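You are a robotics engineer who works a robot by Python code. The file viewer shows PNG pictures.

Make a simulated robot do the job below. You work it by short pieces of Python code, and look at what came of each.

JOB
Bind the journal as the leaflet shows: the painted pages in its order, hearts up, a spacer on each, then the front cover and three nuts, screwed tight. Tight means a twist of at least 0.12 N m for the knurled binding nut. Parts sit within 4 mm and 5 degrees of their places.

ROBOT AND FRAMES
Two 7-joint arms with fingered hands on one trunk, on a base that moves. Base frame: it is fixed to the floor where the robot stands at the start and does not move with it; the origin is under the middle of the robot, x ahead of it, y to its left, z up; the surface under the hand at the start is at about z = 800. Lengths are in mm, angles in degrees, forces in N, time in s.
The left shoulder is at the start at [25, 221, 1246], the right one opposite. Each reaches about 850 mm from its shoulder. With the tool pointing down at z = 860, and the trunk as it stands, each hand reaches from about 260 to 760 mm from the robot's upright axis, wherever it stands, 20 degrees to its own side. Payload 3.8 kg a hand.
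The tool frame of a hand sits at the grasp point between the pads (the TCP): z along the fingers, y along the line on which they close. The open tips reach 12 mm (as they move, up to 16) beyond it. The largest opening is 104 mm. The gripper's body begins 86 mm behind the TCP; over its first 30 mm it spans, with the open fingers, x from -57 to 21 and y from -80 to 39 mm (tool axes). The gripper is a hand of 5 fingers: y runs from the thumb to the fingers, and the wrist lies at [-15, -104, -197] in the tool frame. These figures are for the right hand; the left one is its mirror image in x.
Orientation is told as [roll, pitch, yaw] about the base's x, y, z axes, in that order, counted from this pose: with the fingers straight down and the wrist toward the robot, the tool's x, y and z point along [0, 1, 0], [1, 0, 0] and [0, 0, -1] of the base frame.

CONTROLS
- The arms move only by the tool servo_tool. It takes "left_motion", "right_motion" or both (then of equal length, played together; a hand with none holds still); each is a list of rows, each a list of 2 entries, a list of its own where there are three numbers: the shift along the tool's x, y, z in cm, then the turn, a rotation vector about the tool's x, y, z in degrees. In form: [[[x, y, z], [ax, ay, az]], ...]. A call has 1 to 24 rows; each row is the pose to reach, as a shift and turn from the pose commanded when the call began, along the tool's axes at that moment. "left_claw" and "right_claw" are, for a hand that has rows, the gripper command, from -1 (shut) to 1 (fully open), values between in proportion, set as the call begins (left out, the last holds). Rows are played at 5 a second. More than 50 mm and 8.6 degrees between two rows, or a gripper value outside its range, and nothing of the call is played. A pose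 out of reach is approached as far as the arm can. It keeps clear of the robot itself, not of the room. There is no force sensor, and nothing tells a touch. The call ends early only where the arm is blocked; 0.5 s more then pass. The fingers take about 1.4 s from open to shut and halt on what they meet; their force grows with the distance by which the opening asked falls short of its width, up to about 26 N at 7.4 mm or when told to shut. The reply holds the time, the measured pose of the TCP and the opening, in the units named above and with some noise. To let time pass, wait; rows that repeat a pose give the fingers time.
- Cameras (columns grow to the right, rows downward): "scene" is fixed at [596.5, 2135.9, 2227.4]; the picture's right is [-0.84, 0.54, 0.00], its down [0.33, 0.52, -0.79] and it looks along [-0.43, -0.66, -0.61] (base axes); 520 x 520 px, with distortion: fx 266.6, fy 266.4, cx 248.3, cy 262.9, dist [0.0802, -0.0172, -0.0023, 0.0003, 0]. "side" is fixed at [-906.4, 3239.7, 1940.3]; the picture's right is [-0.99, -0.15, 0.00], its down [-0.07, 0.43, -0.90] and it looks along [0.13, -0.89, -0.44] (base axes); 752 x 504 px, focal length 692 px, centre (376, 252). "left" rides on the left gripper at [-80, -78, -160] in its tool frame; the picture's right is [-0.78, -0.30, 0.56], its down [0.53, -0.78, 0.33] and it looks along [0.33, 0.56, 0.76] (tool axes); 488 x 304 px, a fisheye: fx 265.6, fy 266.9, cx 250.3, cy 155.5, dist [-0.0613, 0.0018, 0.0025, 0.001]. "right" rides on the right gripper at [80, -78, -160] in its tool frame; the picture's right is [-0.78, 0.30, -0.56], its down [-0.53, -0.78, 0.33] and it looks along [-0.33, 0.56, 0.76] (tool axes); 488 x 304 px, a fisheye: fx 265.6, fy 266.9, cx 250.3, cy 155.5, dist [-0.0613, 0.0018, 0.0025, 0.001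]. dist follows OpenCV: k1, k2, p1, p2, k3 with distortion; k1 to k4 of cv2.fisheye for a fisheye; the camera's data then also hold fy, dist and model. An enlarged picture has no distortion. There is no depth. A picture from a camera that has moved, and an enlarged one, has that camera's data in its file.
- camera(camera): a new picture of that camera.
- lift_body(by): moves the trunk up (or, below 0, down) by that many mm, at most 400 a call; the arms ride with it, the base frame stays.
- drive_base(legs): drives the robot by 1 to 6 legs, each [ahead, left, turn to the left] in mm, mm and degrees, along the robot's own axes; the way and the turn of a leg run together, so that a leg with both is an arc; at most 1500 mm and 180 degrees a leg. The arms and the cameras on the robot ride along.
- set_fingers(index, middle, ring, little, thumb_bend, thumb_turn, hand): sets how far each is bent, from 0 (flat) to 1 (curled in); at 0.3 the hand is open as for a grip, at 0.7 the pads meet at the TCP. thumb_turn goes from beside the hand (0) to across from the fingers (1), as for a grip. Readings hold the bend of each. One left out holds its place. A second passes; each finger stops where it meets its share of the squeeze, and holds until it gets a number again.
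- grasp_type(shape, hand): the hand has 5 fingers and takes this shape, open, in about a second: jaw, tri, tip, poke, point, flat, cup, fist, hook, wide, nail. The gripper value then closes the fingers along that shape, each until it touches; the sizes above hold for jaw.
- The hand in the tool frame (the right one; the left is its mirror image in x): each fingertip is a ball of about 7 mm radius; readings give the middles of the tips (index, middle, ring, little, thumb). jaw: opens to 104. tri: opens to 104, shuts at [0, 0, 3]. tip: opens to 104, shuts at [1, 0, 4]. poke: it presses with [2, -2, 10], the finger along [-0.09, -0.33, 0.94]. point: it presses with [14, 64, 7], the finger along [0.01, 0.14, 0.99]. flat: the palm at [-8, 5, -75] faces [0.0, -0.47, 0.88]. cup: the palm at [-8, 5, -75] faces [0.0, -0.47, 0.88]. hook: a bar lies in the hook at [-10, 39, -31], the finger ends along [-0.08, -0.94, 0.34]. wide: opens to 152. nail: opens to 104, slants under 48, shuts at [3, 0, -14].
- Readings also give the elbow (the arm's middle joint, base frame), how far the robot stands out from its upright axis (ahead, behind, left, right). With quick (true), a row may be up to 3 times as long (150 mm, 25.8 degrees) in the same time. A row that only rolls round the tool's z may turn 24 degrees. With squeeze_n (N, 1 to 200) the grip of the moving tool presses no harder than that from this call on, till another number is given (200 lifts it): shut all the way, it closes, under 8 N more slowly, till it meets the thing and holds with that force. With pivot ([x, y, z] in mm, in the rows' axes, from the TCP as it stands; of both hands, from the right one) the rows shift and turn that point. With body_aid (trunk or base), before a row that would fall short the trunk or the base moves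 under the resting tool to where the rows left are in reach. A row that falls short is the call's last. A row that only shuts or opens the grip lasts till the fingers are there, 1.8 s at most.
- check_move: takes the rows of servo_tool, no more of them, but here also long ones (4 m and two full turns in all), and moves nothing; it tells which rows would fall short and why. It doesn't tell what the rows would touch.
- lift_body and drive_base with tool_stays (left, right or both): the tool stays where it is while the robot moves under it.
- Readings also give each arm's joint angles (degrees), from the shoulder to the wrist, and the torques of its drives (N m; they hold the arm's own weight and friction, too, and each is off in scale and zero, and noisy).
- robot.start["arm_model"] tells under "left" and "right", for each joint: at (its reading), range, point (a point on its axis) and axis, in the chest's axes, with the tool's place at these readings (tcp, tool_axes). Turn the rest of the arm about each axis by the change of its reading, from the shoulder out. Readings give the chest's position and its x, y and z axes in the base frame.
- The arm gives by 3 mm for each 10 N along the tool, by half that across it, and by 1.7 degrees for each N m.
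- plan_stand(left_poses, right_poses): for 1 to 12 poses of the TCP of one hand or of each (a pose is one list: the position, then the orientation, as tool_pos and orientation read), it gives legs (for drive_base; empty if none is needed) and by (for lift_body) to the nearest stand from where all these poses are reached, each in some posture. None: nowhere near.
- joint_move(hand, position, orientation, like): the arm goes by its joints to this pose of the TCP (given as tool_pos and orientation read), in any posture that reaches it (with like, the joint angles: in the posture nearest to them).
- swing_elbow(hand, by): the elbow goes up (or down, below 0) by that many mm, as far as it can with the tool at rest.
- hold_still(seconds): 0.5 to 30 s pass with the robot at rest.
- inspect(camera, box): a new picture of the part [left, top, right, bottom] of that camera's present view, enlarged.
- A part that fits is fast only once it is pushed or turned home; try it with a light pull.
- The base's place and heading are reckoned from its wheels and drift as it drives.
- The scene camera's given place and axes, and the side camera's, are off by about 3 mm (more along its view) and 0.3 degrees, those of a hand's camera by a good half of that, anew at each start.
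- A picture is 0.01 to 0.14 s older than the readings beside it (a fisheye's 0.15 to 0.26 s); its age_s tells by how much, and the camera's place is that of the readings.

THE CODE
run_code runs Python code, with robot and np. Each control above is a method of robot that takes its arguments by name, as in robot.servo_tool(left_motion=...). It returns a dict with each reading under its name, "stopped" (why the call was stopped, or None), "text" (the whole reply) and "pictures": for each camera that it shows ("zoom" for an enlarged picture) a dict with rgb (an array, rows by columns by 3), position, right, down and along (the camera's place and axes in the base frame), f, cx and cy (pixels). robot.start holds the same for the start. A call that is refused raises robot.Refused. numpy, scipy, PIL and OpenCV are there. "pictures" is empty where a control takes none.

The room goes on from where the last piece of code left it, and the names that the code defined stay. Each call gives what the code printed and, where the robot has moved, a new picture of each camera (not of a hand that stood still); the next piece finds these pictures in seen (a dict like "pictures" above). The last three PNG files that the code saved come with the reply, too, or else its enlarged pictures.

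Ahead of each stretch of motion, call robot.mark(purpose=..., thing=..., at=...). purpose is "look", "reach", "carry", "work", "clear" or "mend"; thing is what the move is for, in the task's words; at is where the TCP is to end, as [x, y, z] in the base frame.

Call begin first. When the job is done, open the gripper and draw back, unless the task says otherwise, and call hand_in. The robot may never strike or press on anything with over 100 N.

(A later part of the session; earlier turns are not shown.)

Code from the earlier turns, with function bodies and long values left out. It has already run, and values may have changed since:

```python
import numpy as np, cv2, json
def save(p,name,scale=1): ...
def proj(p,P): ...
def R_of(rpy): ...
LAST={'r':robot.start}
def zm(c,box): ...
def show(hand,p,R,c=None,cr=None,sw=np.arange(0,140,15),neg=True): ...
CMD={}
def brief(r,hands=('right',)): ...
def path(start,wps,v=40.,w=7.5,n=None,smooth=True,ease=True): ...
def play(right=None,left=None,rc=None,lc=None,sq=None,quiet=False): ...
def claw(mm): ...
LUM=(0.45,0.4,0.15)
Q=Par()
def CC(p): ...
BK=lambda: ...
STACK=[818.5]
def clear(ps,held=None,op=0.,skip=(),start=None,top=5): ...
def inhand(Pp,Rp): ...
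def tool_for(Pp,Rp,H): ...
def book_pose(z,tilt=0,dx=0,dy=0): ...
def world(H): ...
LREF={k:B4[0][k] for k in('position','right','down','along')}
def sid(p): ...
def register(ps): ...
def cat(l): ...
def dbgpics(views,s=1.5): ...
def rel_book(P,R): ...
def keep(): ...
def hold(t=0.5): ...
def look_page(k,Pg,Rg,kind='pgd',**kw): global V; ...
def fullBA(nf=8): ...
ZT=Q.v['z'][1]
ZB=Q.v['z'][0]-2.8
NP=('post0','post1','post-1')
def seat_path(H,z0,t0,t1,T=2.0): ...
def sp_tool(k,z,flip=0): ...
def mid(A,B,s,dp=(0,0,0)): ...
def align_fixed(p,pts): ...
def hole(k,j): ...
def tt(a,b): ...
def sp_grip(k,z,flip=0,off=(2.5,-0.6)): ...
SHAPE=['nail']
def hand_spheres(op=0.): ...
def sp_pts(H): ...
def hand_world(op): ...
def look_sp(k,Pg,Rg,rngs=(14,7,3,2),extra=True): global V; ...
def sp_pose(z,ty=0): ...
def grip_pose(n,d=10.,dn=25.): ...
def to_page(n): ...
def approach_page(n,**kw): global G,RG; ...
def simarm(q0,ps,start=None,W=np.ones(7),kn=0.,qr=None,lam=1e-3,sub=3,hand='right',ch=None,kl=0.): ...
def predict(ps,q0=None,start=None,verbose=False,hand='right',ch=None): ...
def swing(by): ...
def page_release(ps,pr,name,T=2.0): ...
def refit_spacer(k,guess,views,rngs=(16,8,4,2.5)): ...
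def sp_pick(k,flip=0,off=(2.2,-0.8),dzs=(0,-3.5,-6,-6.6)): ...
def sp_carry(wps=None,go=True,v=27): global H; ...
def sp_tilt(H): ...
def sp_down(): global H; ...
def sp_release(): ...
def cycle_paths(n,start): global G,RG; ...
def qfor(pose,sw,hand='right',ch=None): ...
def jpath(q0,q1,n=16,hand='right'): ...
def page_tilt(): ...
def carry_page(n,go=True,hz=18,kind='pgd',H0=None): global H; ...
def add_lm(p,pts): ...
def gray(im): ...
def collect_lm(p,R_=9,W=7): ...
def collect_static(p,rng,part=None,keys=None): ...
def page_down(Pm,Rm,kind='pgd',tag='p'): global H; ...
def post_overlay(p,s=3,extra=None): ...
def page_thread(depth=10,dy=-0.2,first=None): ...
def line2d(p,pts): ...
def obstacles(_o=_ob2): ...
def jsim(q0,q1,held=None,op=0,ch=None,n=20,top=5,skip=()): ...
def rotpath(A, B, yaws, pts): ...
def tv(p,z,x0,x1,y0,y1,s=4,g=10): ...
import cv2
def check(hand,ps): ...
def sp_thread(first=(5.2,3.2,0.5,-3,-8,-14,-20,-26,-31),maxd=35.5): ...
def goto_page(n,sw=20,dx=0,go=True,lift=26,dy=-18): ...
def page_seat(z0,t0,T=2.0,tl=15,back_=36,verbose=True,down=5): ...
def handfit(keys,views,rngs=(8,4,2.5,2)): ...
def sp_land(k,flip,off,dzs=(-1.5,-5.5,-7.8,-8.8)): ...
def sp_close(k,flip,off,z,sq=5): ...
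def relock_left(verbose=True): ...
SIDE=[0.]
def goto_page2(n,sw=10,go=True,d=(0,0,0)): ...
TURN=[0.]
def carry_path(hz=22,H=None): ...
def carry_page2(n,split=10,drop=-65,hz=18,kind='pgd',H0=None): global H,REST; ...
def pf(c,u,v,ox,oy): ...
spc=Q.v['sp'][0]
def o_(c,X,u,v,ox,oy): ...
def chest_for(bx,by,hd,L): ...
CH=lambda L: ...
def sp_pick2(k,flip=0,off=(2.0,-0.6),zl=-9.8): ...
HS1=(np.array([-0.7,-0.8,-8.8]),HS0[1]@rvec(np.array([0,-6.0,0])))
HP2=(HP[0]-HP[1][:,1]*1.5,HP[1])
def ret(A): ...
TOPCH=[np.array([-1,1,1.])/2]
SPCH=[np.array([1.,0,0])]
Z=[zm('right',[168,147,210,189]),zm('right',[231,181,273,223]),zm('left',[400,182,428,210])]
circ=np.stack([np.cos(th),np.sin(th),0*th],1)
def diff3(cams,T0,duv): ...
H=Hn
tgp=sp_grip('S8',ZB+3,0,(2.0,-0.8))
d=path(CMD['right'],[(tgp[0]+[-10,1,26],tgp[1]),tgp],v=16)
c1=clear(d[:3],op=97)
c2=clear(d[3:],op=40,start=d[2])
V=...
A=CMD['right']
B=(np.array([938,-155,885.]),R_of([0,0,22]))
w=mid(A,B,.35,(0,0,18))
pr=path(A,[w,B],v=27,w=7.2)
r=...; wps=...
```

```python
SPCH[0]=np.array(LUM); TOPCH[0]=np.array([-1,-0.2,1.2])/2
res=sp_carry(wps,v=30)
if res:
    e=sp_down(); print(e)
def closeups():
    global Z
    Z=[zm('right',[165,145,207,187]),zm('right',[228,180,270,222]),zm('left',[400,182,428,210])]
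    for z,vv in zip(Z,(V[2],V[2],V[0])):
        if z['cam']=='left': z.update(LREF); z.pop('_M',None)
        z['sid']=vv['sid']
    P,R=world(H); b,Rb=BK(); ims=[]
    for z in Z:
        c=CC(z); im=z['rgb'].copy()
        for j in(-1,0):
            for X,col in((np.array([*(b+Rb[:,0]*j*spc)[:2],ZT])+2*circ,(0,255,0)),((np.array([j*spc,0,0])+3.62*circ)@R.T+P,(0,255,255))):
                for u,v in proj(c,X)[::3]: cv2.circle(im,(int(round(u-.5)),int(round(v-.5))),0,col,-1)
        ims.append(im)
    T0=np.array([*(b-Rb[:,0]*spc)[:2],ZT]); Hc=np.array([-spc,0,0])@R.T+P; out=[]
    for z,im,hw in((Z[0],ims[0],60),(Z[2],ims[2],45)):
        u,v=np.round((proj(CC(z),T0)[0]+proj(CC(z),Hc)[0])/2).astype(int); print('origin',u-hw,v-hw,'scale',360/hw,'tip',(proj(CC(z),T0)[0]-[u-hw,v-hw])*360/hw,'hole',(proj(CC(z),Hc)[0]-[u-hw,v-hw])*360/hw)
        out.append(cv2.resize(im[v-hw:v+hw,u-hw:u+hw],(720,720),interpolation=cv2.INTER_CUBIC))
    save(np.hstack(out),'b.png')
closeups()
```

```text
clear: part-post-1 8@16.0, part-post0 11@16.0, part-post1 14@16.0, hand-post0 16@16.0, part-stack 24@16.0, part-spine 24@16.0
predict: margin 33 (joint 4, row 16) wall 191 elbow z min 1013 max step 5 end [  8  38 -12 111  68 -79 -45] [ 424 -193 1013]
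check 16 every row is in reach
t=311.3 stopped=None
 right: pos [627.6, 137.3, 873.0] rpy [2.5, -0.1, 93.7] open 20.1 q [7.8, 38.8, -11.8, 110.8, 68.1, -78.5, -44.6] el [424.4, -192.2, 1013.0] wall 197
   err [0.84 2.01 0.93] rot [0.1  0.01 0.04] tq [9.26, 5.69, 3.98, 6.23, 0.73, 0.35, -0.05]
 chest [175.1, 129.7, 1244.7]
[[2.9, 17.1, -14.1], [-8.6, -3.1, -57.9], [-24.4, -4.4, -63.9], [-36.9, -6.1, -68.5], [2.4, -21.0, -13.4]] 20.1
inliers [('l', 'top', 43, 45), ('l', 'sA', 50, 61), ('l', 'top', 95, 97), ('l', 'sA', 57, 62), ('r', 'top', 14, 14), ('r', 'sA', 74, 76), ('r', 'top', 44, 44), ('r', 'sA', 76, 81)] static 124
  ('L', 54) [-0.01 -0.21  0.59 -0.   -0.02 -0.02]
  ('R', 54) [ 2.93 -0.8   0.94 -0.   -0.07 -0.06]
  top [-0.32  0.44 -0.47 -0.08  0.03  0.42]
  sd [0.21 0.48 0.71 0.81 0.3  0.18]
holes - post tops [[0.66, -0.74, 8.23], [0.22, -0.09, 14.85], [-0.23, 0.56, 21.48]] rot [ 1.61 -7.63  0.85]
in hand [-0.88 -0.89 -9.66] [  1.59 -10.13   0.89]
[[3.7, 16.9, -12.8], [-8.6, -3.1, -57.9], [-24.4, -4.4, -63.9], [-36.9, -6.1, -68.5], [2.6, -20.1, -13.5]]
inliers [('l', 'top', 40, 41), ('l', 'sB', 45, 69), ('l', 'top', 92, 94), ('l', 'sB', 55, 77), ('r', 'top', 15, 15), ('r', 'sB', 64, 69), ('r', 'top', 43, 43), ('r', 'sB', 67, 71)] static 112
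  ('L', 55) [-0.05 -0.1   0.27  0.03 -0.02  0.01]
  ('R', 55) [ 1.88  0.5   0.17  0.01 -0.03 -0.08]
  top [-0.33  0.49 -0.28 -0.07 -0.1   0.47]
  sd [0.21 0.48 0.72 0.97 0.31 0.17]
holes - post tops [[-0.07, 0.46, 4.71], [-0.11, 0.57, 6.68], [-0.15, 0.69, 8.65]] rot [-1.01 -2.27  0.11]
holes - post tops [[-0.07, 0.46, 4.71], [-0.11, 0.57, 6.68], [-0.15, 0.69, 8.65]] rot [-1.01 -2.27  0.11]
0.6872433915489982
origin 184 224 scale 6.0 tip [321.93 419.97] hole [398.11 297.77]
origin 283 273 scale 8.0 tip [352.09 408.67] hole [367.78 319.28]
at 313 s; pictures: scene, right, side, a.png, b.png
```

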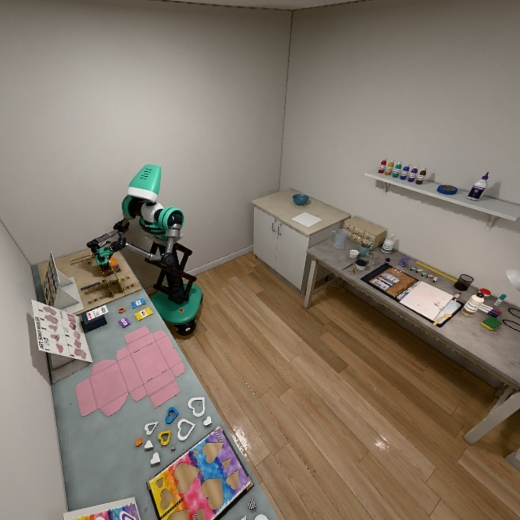

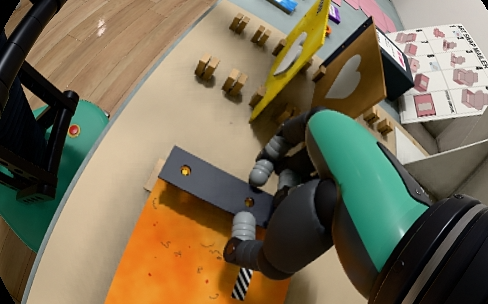

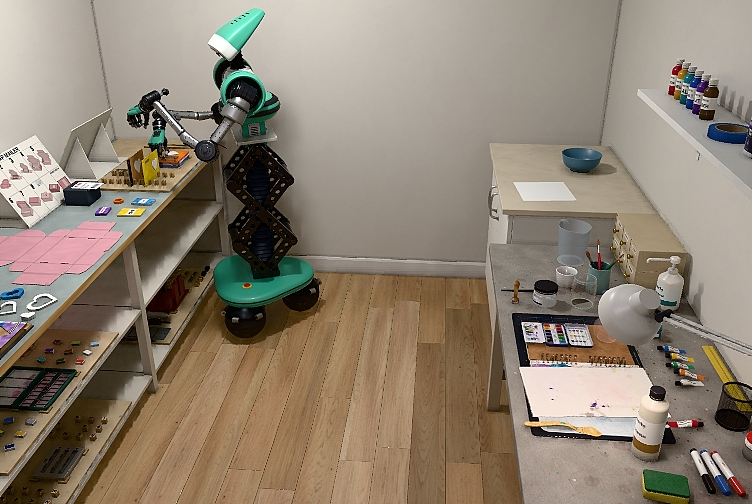

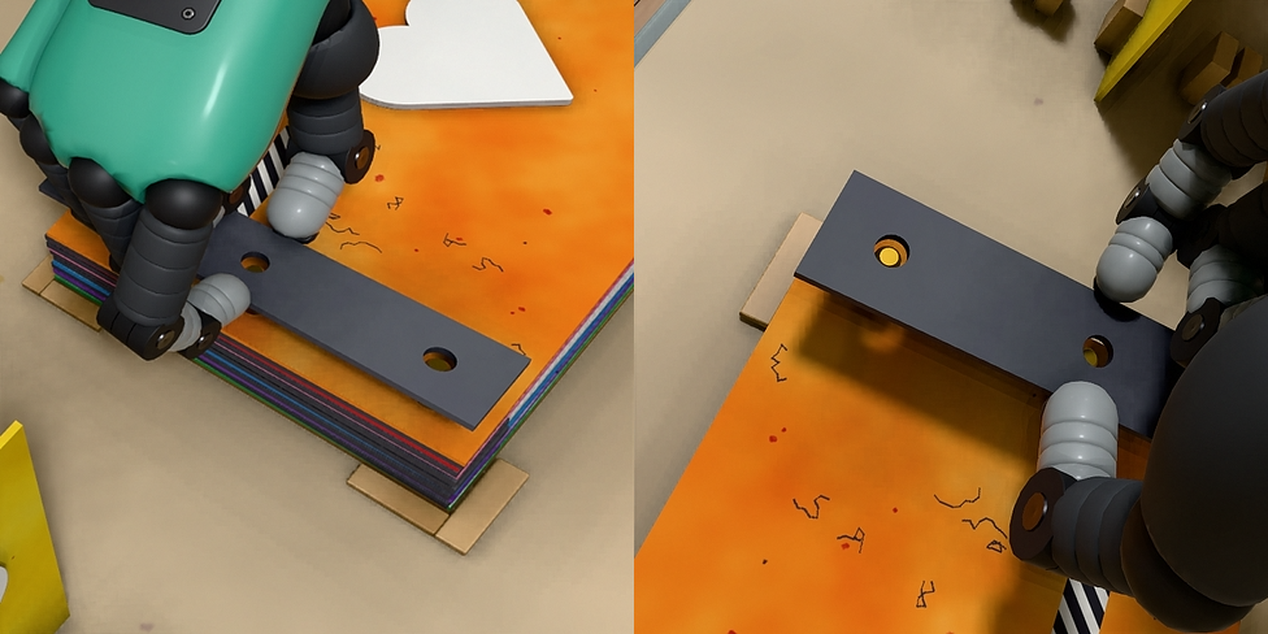

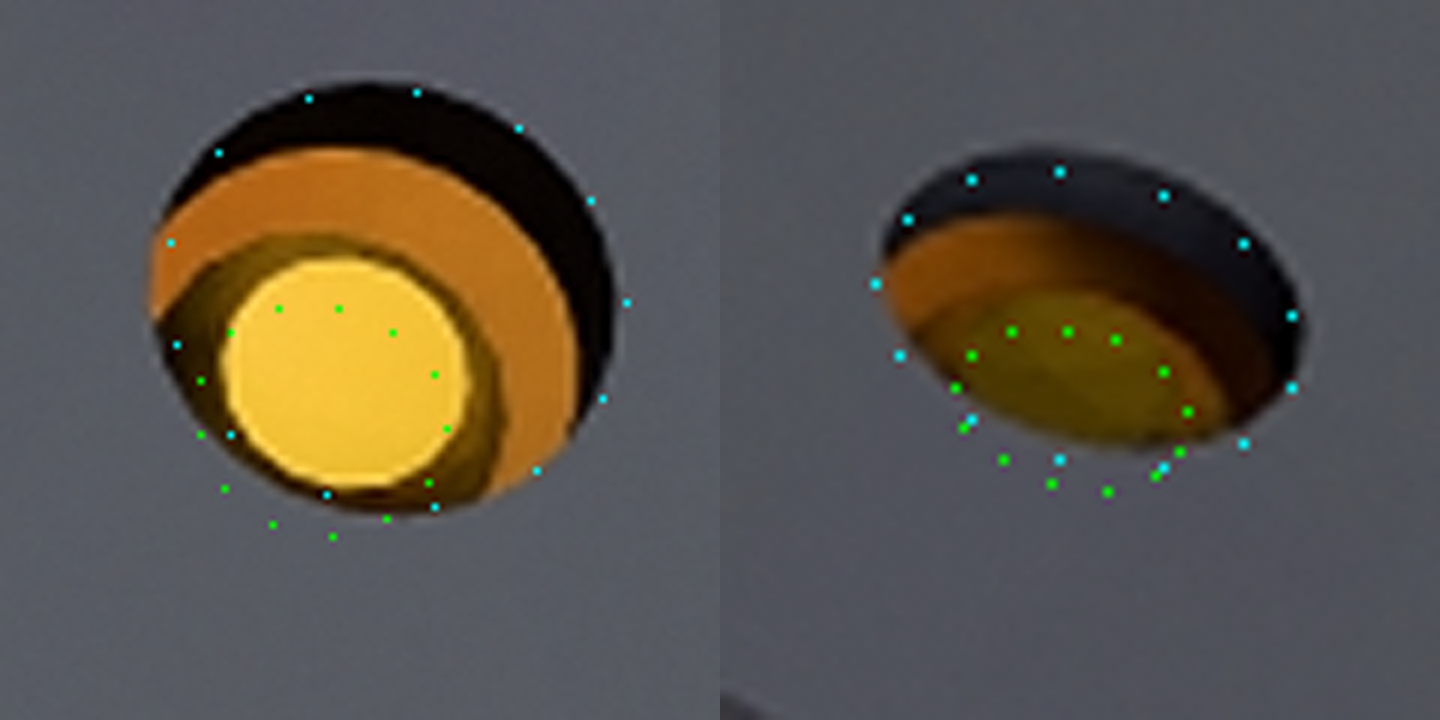

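```python
b,Rb=BK(); T0=np.array([*(b-Rb[:,0]*spc)[:2],ZT])
d3=diff3([CC(Z[0]),CC(Z[2])],T0,[(5.9,-12.2),(2.3,-9.7)])
P,R=world(H); m=rel_book(P,R)[0]; corr_=d3-m; print(corr_)
if np.abs(corr_[:2]).max()<1.3:
    H=inhand(P+Rb@(corr_*0.8),R)
    sp_thread(first=(4.6,2.8,0.5,-3,-7),maxd=29)
```

```text
offset [-0.14 -0.03  3.4 ] res [0.7  0.24 0.94 0.53]
holes - post tops [[-0.07, 0.46, 4.71], [-0.11, 0.57, 6.68], [-0.15, 0.69, 8.65]] rot [-1.01 -2.27  0.11]
[-0.08 -0.49 -1.31]
t=314.9 stopped=None
 right: pos [625.7, 135.7, 847.2] rpy [8.5, 0.8, 92.9] open 18.7 q [10.3, 36.9, -14.1, 103.7, 69.9, -80.1, -45.3] el [431.2, -180.7, 1011.0] wall 208
   err [-0.06  0.64 -0.03] rot [-0.17  0.09  0.12] tq [9.5, 4.31, 3.75, 6.3, 0.71, 0.37, -0.11]
 chest [175.1, 129.7, 1244.6]
[[3.7, 16.9, -12.8], [-8.6, -3.1, -57.9], [-24.4, -4.4, -63.9], [-36.9, -6.1, -68.5], [2.6, -20.1, -13.5]] 18.7 zend -10.871077040692853
at 315 s; pictures: scene, right, side, b.png
```

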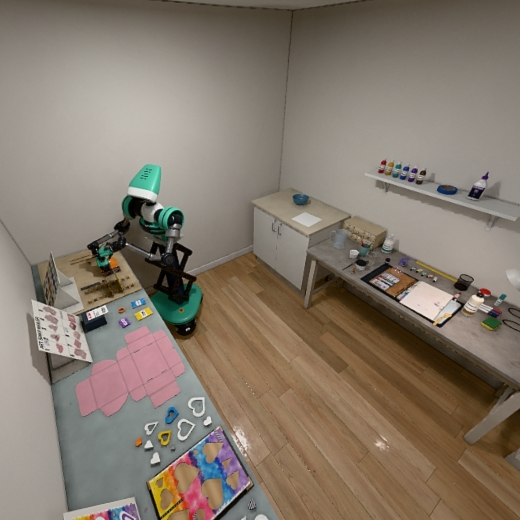

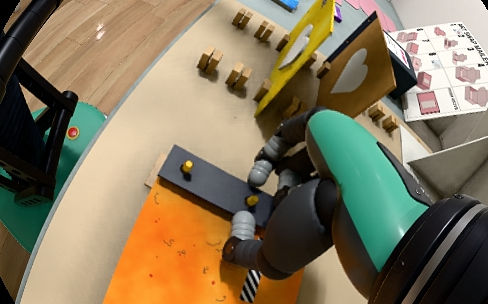

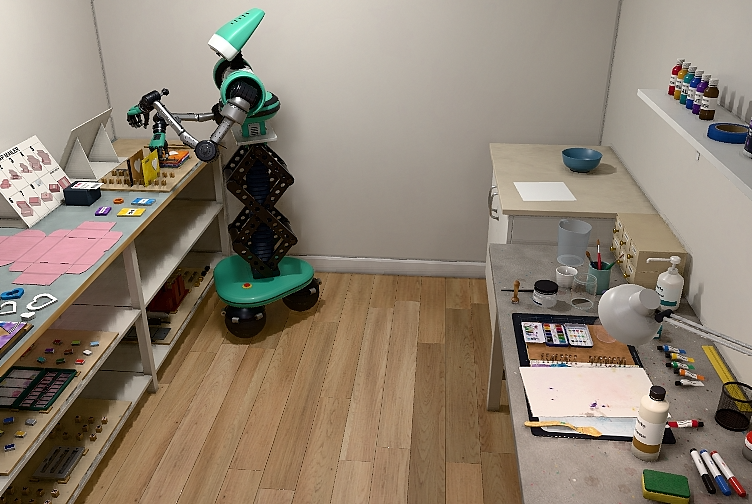

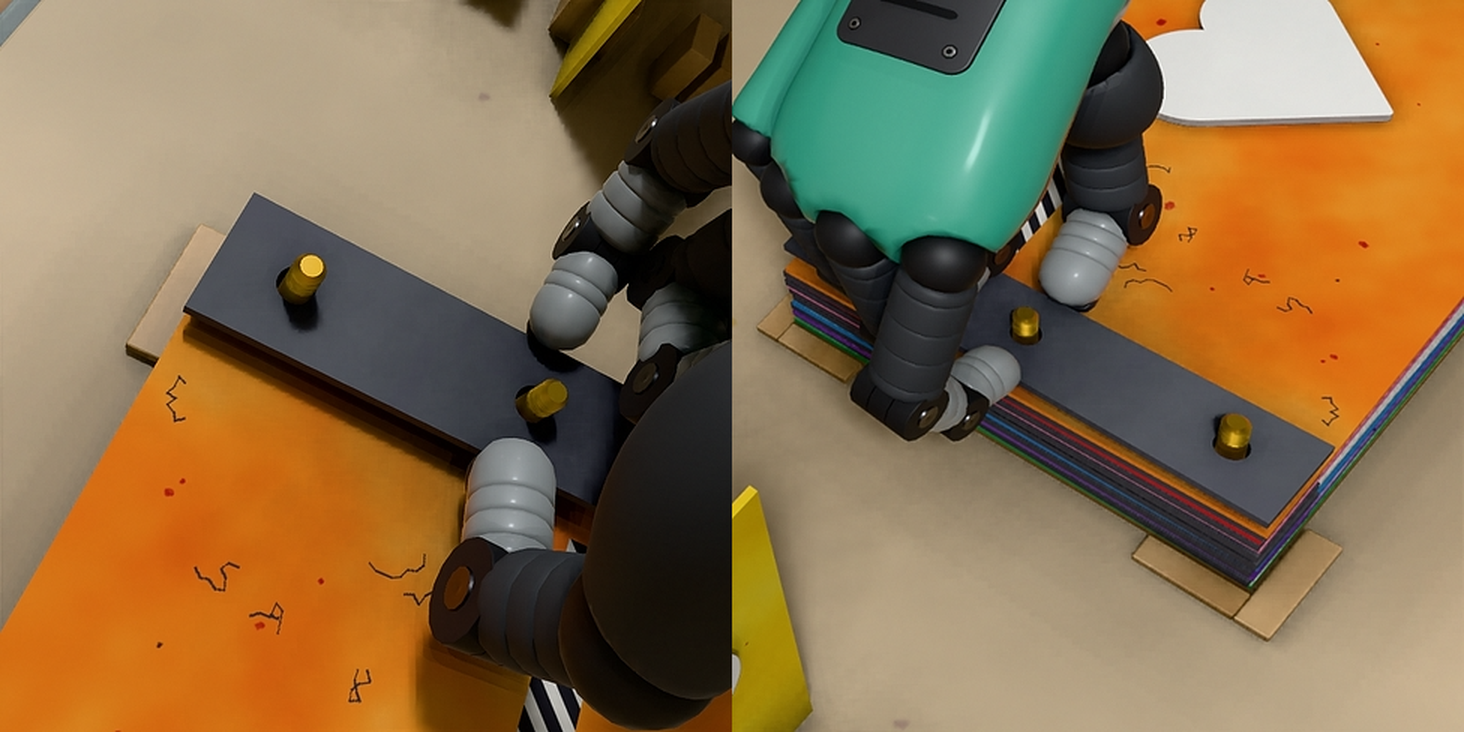

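```python
sp_release(); STACK[0]+=0.2
SIDE[0]=20; TURN[0]=5
if goto_page('yellow',sw=12,dy=-22,lift=32): approach_page('yellow',d=11.2)
pr=carry_path(22,HP2); o=predict(pr)
```

```text
5
clear: hand-post0 9@0.2, hand-post1 15@0.2, hand-board 41@0.2, hand-post-1 41@0.2, hand-yellow 48@0.2
predict: margin 30 (joint 6, row 5) wall 188 elbow z min 1012 max step 2 end [ 10  41  -9 110  75 -85 -41] [ 435 -201 1024]
clear: hand-yellow 6@8.0, hand-post-1 37@4.5, hand-post0 39@0.2, hand-spine 49@2.2, hand-cover 50@10.0
joint path z [899, 898, 902, 910, 919, 929, 938, 946, 951]
predict: margin 15 (joint 4, row 16) wall 122 elbow z min 964 max step 9 end [ -9  52  14  94  80 -93  87] [ 399 -269 1066]
predict: margin 15 (joint 4, row 18) wall 115 elbow z min 964 max step 58 end [ -8  53   9  85 103 -85  74] [ 402 -268 1067]
at 316 s; pictures: scene, right, side
```

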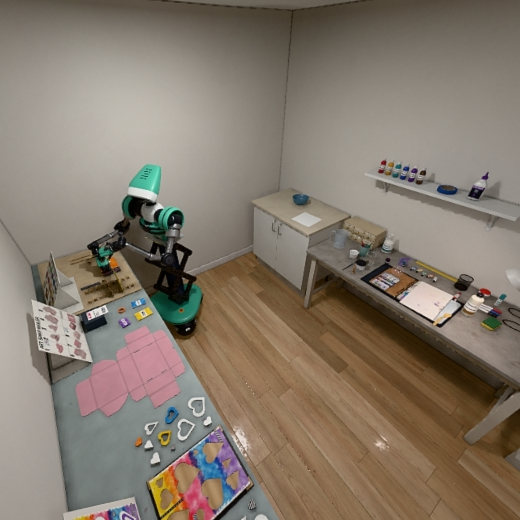

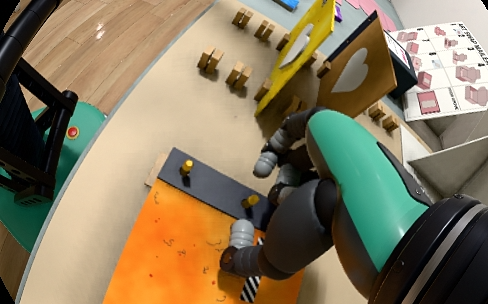

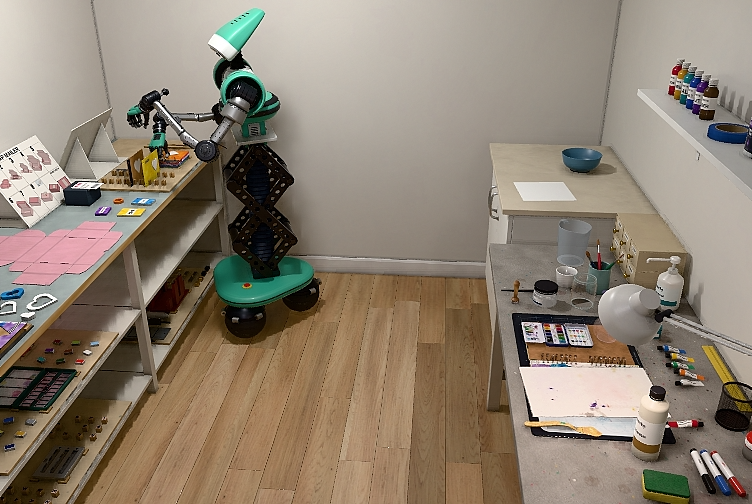

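```python
if goto_page('yellow',sw=12,dy=-38,lift=36,dx=10): approach_page('yellow',d=11.2)
pr=carry_path(22,HP2); o=predict(pr)
```

```text
6
clear: hand-post0 9@0.2, hand-post1 15@0.2, hand-board 41@0.2, hand-post-1 41@0.2, hand-yellow 48@0.2
predict: margin 30 (joint 6, row 6) wall 178 elbow z min 1012 max step 2 end [  7  43  -6 111  77 -85 -42] [ 430 -211 1029]
clear: hand-yellow 19@8.0, hand-post-1 41@5.5, hand-post0 43@0.5, hand-cover 48@11.5, hand-spine 52@3.0
joint path z [903, 902, 904, 911, 920, 929, 938, 946, 951]
predict: margin 15 (joint 4, row 16) wall 123 elbow z min 964 max step 9 end [ -9  52  14  94  80 -93  87] [ 398 -268 1066]
t=319.8 stopped=None
 right: pos [625.4, 174.0, 951.4] rpy [70.1, -5.9, 3.8] open 35.7 q [-25.5, 7.7, 9.5, 125.5, 69.6, -37.4, 13.5] el [222.0, -142.7, 978.8] wall 258
   err [-0.2  -0.14 -0.3 ] rot [0.09 0.11 0.11] tq [2.61, 2.45, 0.4, 8.54, 0.79, 0.47, -0.1]
 chest [174.4, 128.7, 1247.0]
check 11 every row is in reach
t=323.4 stopped=None
 right: pos [610.6, 253.7, 920.4] rpy [70.0, -6.0, 4.0] open 10.1 q [-20.1, 12.7, -8.0, 118.5, 53.4, -22.1, 26.6] el [252.0, -145.9, 973.1] wall 253
   err [0.11 0.52 0.7 ] rot [-0.   0.   0.3] tq [4.18, 0.93, -0.27, 8.71, 0.51, 0.88, -0.15]
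 chest [174.3, 128.5, 1247.4]
[[6.1, 12.5, 4.2], [-10.2, 11.8, 3.9], [-27.7, 12.8, 0.7], [-43.1, 14.0, -12.2], [0.2, -12.9, 3.3]]
predict: margin 15 (joint 4, row 5) wall 86 elbow z min 970 max step 12 end [ -9  63  -1  84 114 -76  71] [ 416 -288 1107]
at 323 s; pictures: scene, right, side, a.png
```

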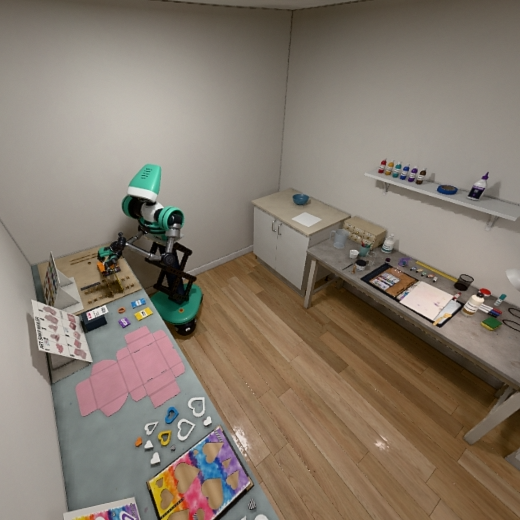

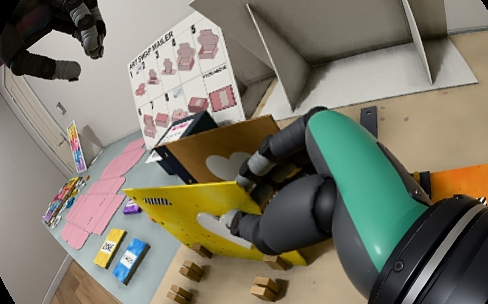

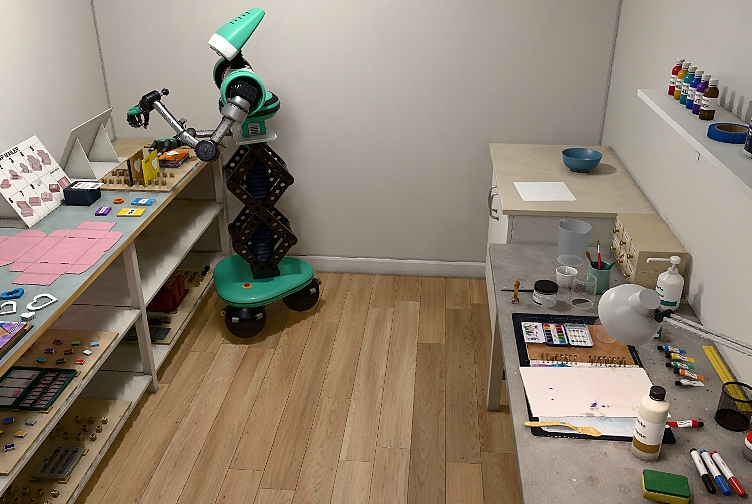

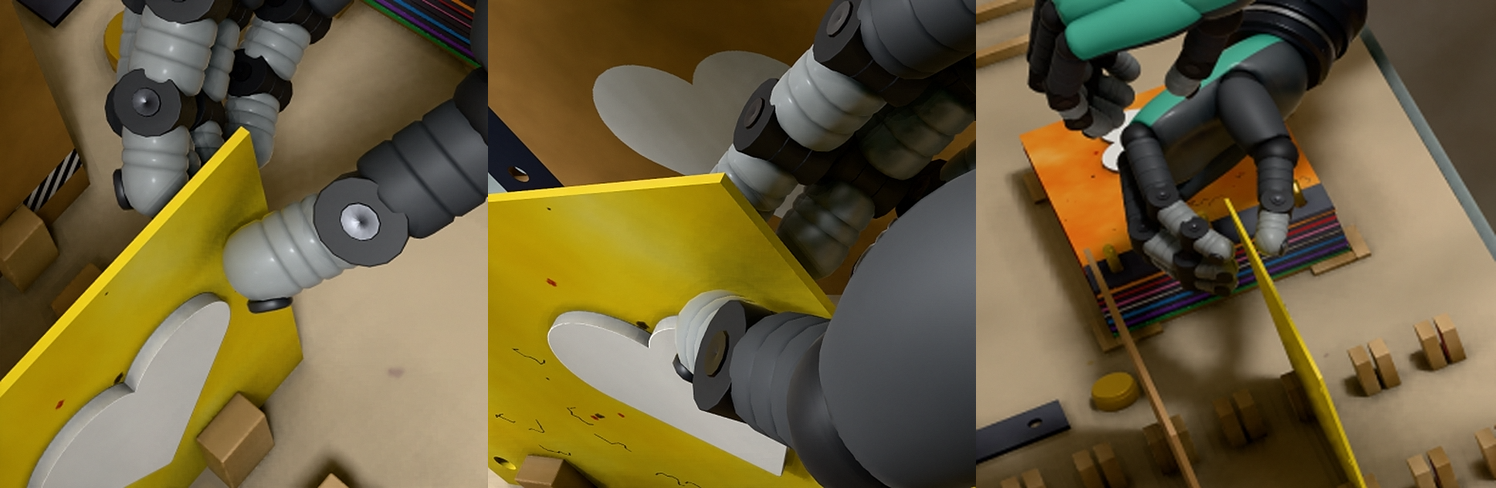

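```python
res=carry_page2('yellow',H0=HP2,split=10,drop=-42,hz=22)
if res: Pm,Rm=res
```

```text
clear: hand-stack 14@18.0, part-post0 19@2.2, part-post1 21@18.0, part-post-1 21@18.0, part-blocks 31@0.2, part-spine 32@1.8, part-stack 35@1.8
predict: margin 15 (joint 4, row 5) wall 150 elbow z min 970 max step 12 end [-32  30  28 122 101 -44  12] [ 265 -248 1029]
check 10 every row is in reach
[[6.2, 7.5, 4.4], [-11.6, 6.6, 3.2], [-28.0, 3.8, 1.2], [-42.9, 4.5, -12.0], [1.0, -6.8, 3.4]]
t=326.8 stopped=None
 right: pos [656.3, 52.2, 992.4] rpy [70.1, -1.8, 8.5] open 0.0 q [-33.2, 32.4, 28.2, 121.6, 103.0, -42.0, 11.4] el [268.7, -256.5, 1034.1] wall 142
   err [-0.47  0.36 -0.95] rot [-0.1   0.16  0.11] tq [2.42, 5.66, 3.62, 6.94, 0.96, 0.34, -0.12]
 chest [174.5, 128.5, 1246.7]
predict: margin 23 (joint 4, row 1) wall 80 elbow z min 1050 max step 9 end [ -9  65  -4  84 118 -74  70] [ 422 -292 1118]
t=327.7 stopped=None
 right: pos [657.7, 51.5, 993.1] rpy [70.0, -1.8, 8.4] open 0.0 q [-26.1, 21.1, 30.8, 121.7, 93.4, -53.6, 13.7] el [258.3, -204.7, 998.6] wall 194
   err [ 0.93 -0.34 -0.25] rot [-0.19  0.15  0.01] tq [2.71, 5.95, 2.49, 7.52, 0.96, 0.46, -0.05]
 chest [174.5, 129.0, 1246.7]
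predict: margin 23 (joint 4, row 1) wall 119 elbow z min 1007 max step 9 end [ -7  51  10  84 101 -86  74] [ 400 -264 1063]
check 12 every row is in reach
t=330.5 stopped=None
 right: pos [677.1, -18.7, 893.3] rpy [61.0, 80.8, -6.8] open 0.0 q [-7.3, 50.9, 9.8, 84.3, 101.1, -86.6, 74.3] el [399.5, -262.0, 1063.1] wall 129
   err [ 0.28 -1.13  0.85] rot [0.01 0.1  0.09] tq [5.99, 11.35, 5.15, 5.38, 0.99, -0.05, -0.08]
 chest [174.3, 128.6, 1246.8]
[[5.3, 7.4, 4.1], [-9.5, 4.1, 2.9], [-28.2, -0.2, -0.4], [-42.9, 4.5, -12.0], [0.8, -5.2, 1.4]]
inliers part [('l', 105, 132), ('l', 184, 191), ('r', 40, 50), ('r', 144, 165)] static [('l', 'W', 60), ('l', 'W', 108), ('r', 'S1', 75), ('r', 'S1', 24)]
  ('L', 56) [-0.61 -0.48  0.81  0.1   0.    0.06]
  ('R', 56) [ 0.69  0.41  1.93  0.05  0.05 -0.01]
holes - post tops [[-1.23, -1.16, 29.47], [-1.35, -0.53, 26.0], [-1.48, 0.09, 22.53]] rot [-0.86  3.99  0.75]
at 331 s; pictures: scene, right, side, a.png
```

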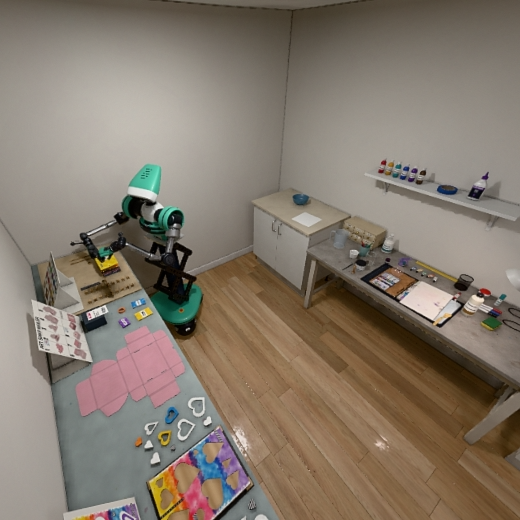

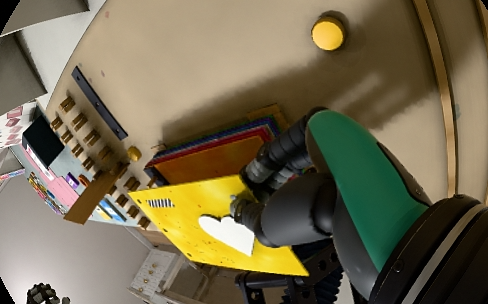

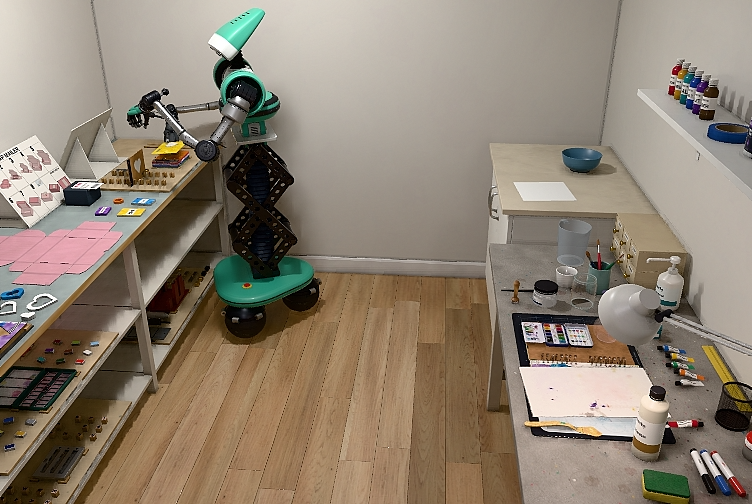

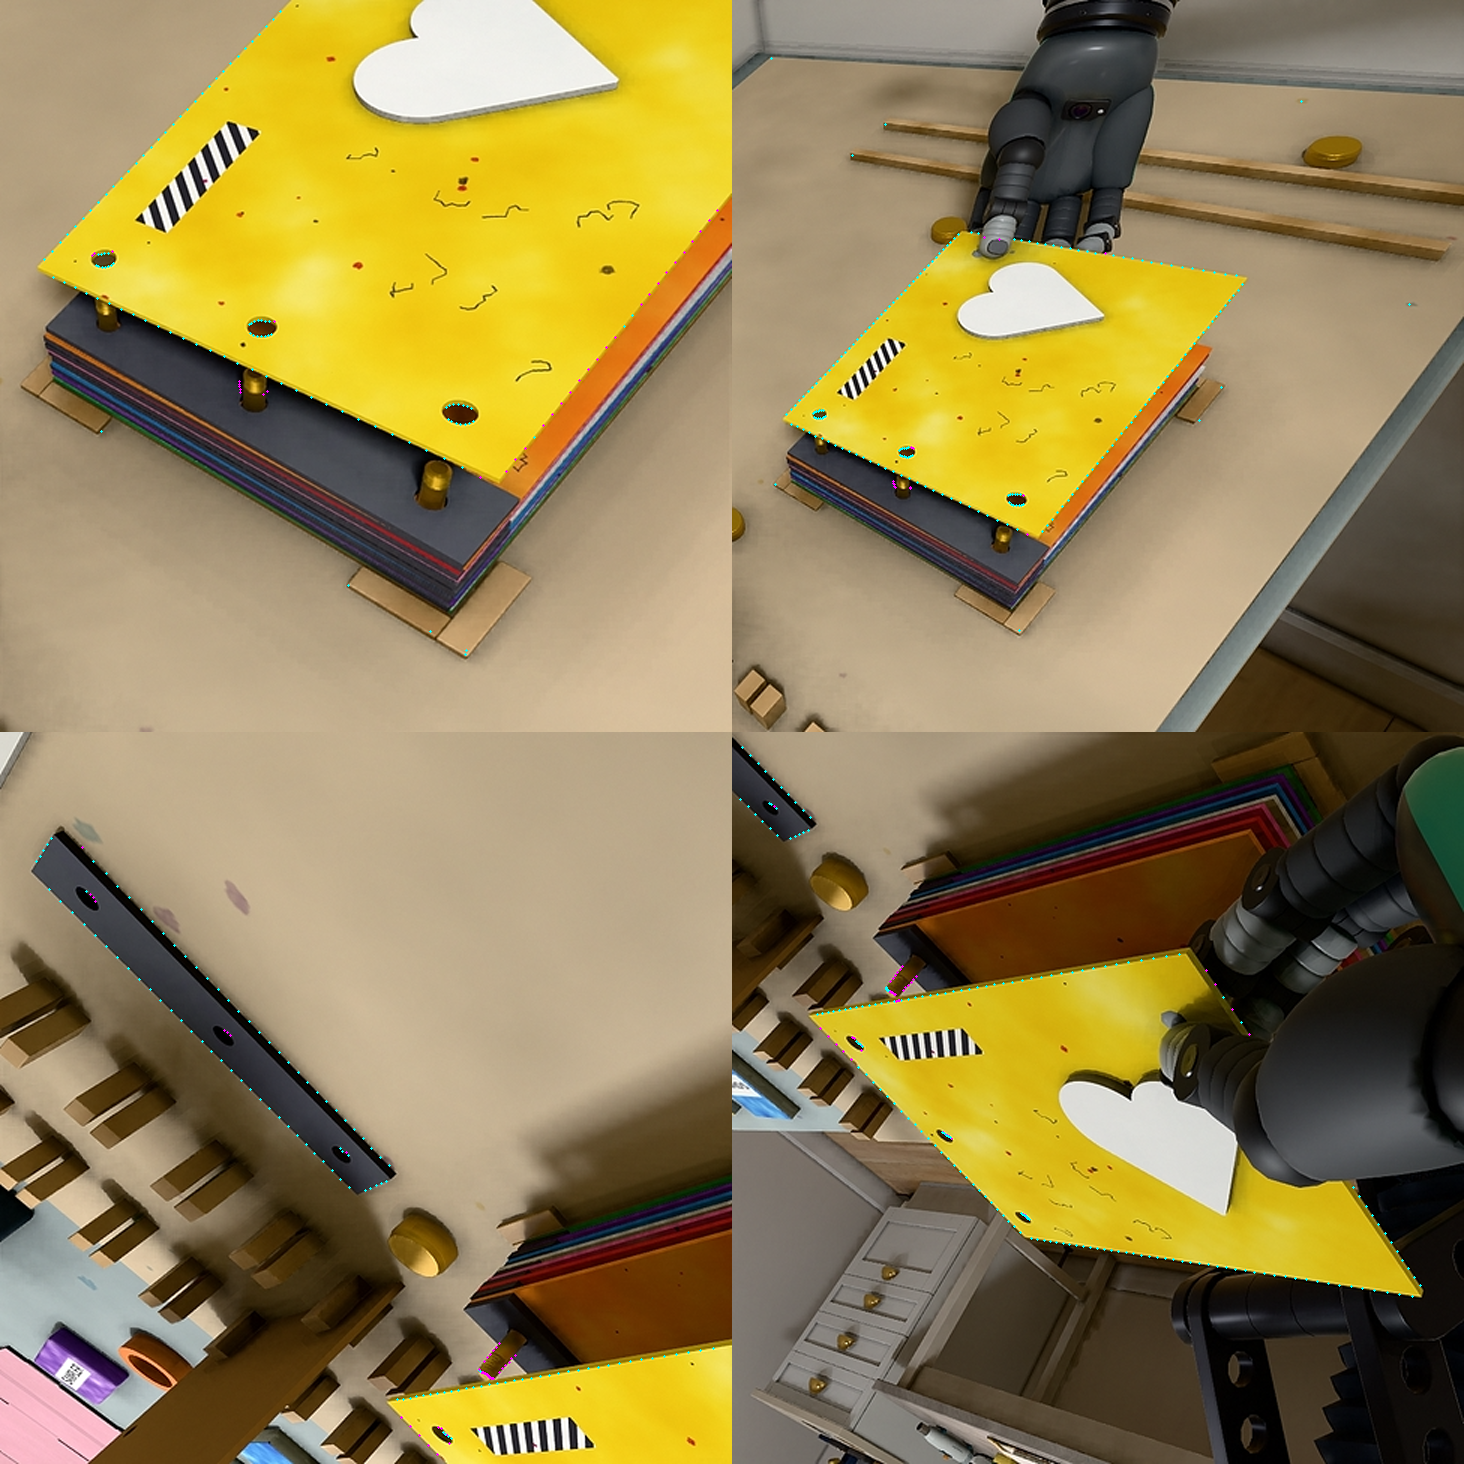

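```python
def page_tilt(): return TILT[0]
TILT=[6.5]
Hn=inhand(Pm,Rm)
c=clear([tool_for(*book_pose(ZT+5.5,6.5),Hn),tool_for(*book_pose(ZT-1,7.2),Hn),tool_for(*book_pose(ZT-5,8.6),Hn)],skip=NP); predict([tool_for(*book_pose(ZT+5.5,page_tilt()),Hn)])
if c>3:
    Pm,Rm=page_down(Pm,Rm); save(np.hstack([V[0]['rgb'],V[3]['rgb']]),'a.png',1.4)
```

```text
clear: hand-stack 9@2.0, hand-board 34@2.0, hand-N2 43@0.2, hand-rails 62@0.2, hand-wall 103@0.2
predict: margin 33 (joint 6, row 1) wall 118 elbow z min 1070 max step 6 end [-11  52  12  91  96 -82  77] [ 391 -274 1070]
t=332.1 stopped=None
 right: pos [676.4, -18.0, 888.8] rpy [42.6, 74.9, -25.3] open 0.0 q [-11.1, 52.4, 11.6, 90.4, 96.4, -82.1, 76.6] el [391.2, -269.6, 1068.4] wall 122
   err [ 0.3  -1.41 -0.76] rot [ 0.05 -0.05  0.13] tq [5.74, 10.35, 5.22, 5.28, 0.98, -0.02, -0.01]
 chest [174.4, 128.6, 1246.8]
[[5.3, 7.4, 4.1], [-9.5, 4.1, 2.9], [-28.2, -0.2, -0.4], [-42.9, 4.5, -12.0], [0.8, -5.2, 1.4]]
inliers part [('l', 126, 131), ('l', 186, 187), ('r', 44, 53), ('r', 155, 168)] static [('l', 'W', 60), ('l', 'W', 120), ('r', 'S1', 81), ('r', 'S1', 16)]
  ('L', 57) [ 0.   -0.14  0.45  0.03  0.01  0.  ]
  ('R', 57) [0.05 0.29 1.36 0.03 0.07 0.03]
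holes - post tops [[-1.02, -0.39, 5.66], [-1.02, -0.06, 5.16], [-1.03, 0.28, 4.66]] rot [-6.82  0.55  0.42]
at 333 s; pictures: scene, right, side, a.png
```

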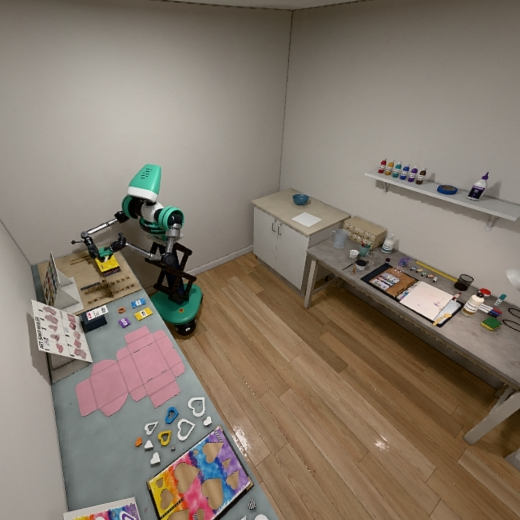

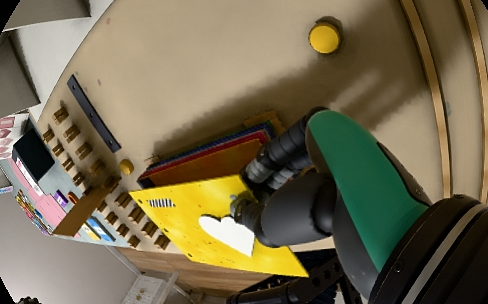

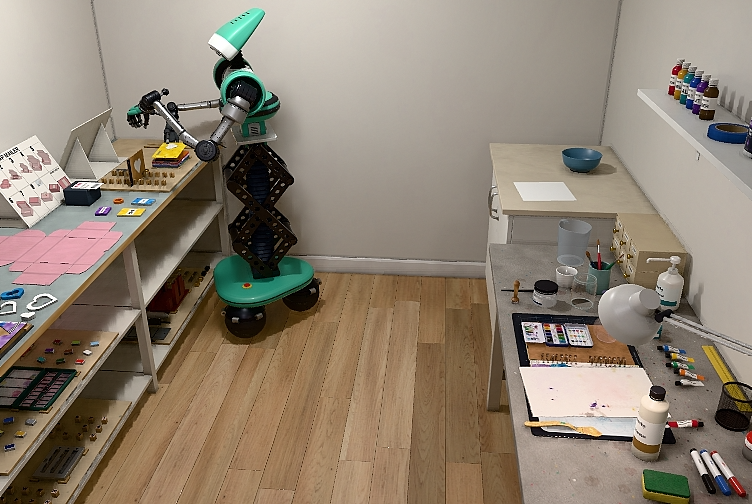

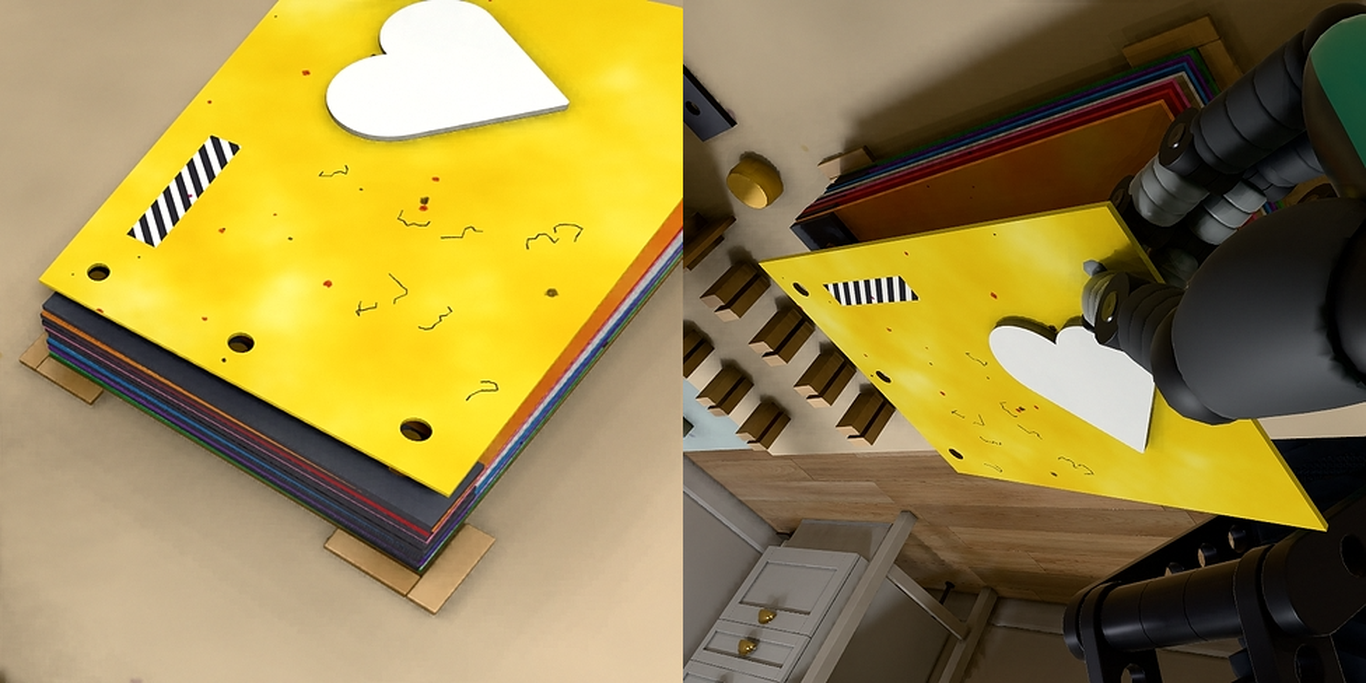

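```python
r=play(right=[tool_for(*book_pose(ZT+a,t,-0.4,-0.7),H) for a,t in((3.6,6.7),(1.2,7.0),(-1.6,7.5),(-5,8.5))]); print(r['right_fingertips'])
save(zm('left',[355,150,440,235]),'b.png',1.6)
ps,pr=page_seat(ZT-5,8.5,tl=4,back_=35)
```

```text
t=333.8 stopped=None
 right: pos [675.5, -15.0, 883.7] rpy [38.7, 73.5, -29.5] open 0.0 q [-12.4, 52.5, 11.9, 91.8, 94.8, -80.8, 77.6] el [388.8, -275.4, 1071.5] wall 116
   err [-0.03  1.95 -0.62] rot [ 0.11 -0.11  0.06] tq [6.05, 11.38, 5.09, 5.4, 0.78, 0.06, 0.01]
 chest [174.2, 128.6, 1246.8]
[[6.4, 6.0, 3.8], [-12.3, 4.2, 2.9], [-26.8, 2.3, 0.5], [-42.9, 4.5, -12.0], [-0.2, -5.2, 1.6]]
tilt 10.438542383586235 z 886.9588419716965
clear: part-spine 2@2.0, part-stack 5@2.0, hand-stack 9@0.2, hand-board 34@0.2, part-board 41@2.0
clear: hand-stack 5@0.8, hand-board 32@6.0, hand-N2 41@6.0, hand-rails 45@6.0, hand-wall 99@6.0
predict: margin 33 (joint 6, row 8) wall 105 elbow z min 1072 max step 2 end [-15  56  14  92  93 -82  78] [ 389 -286 1086]
at 334 s; pictures: scene, right, side, b.png
```

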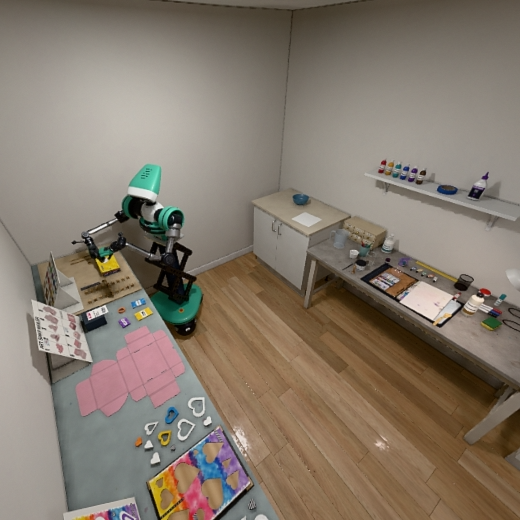

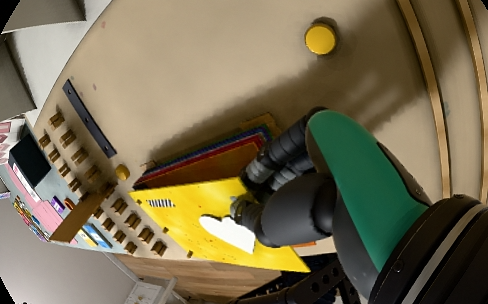

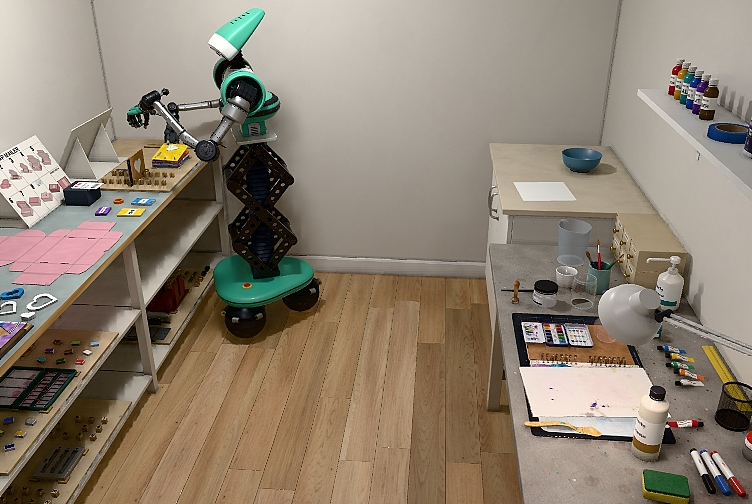

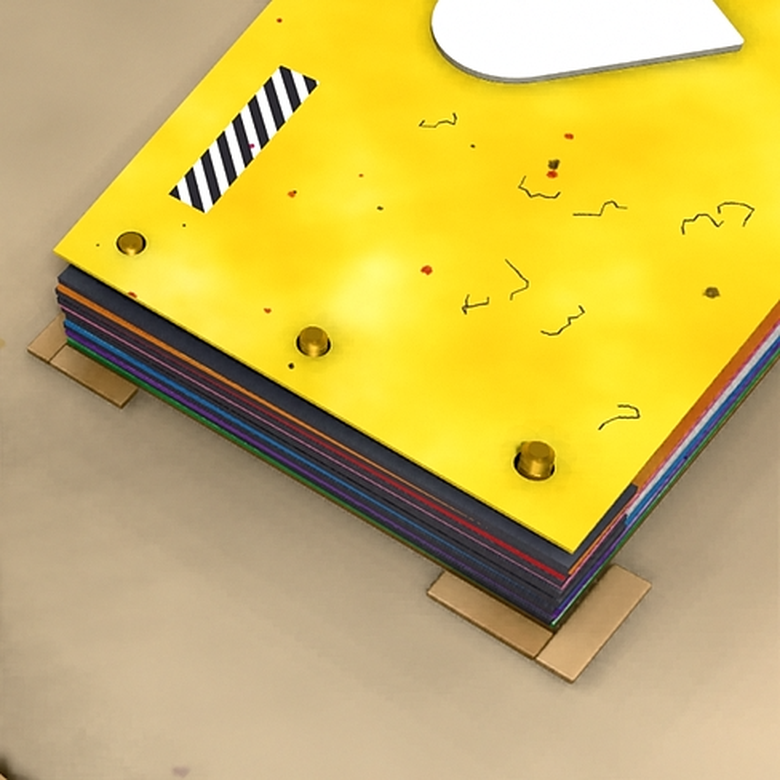

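```python
r=play(right=ps); print(r['right_fingertips']); z=zm('left',[355,150,440,235]); save(z,'b.png',1.6)
```

```text
t=334.6 stopped=None
 right: pos [675.3, -16.1, 884.7] rpy [33.0, 72.2, -35.0] open 0.0 q [-12.6, 53.5, 11.6, 93.5, 93.5, -80.5, 79.8] el [390.3, -276.6, 1075.1] wall 115
   err [-0.53 -0.73 -1.48] rot [-0.07 -0.19  0.02] tq [5.91, 10.82, 5.3, 5.57, 0.76, 0.07, -0.06]
 chest [174.3, 128.5, 1246.8]
[[6.4, 6.0, 3.8], [-12.3, 4.2, 2.9], [-27.9, 0.5, -0.3], [-42.9, 4.5, -12.0], [-0.2, -5.2, 1.6]]
at 335 s; pictures: scene, right, side, b.png
```

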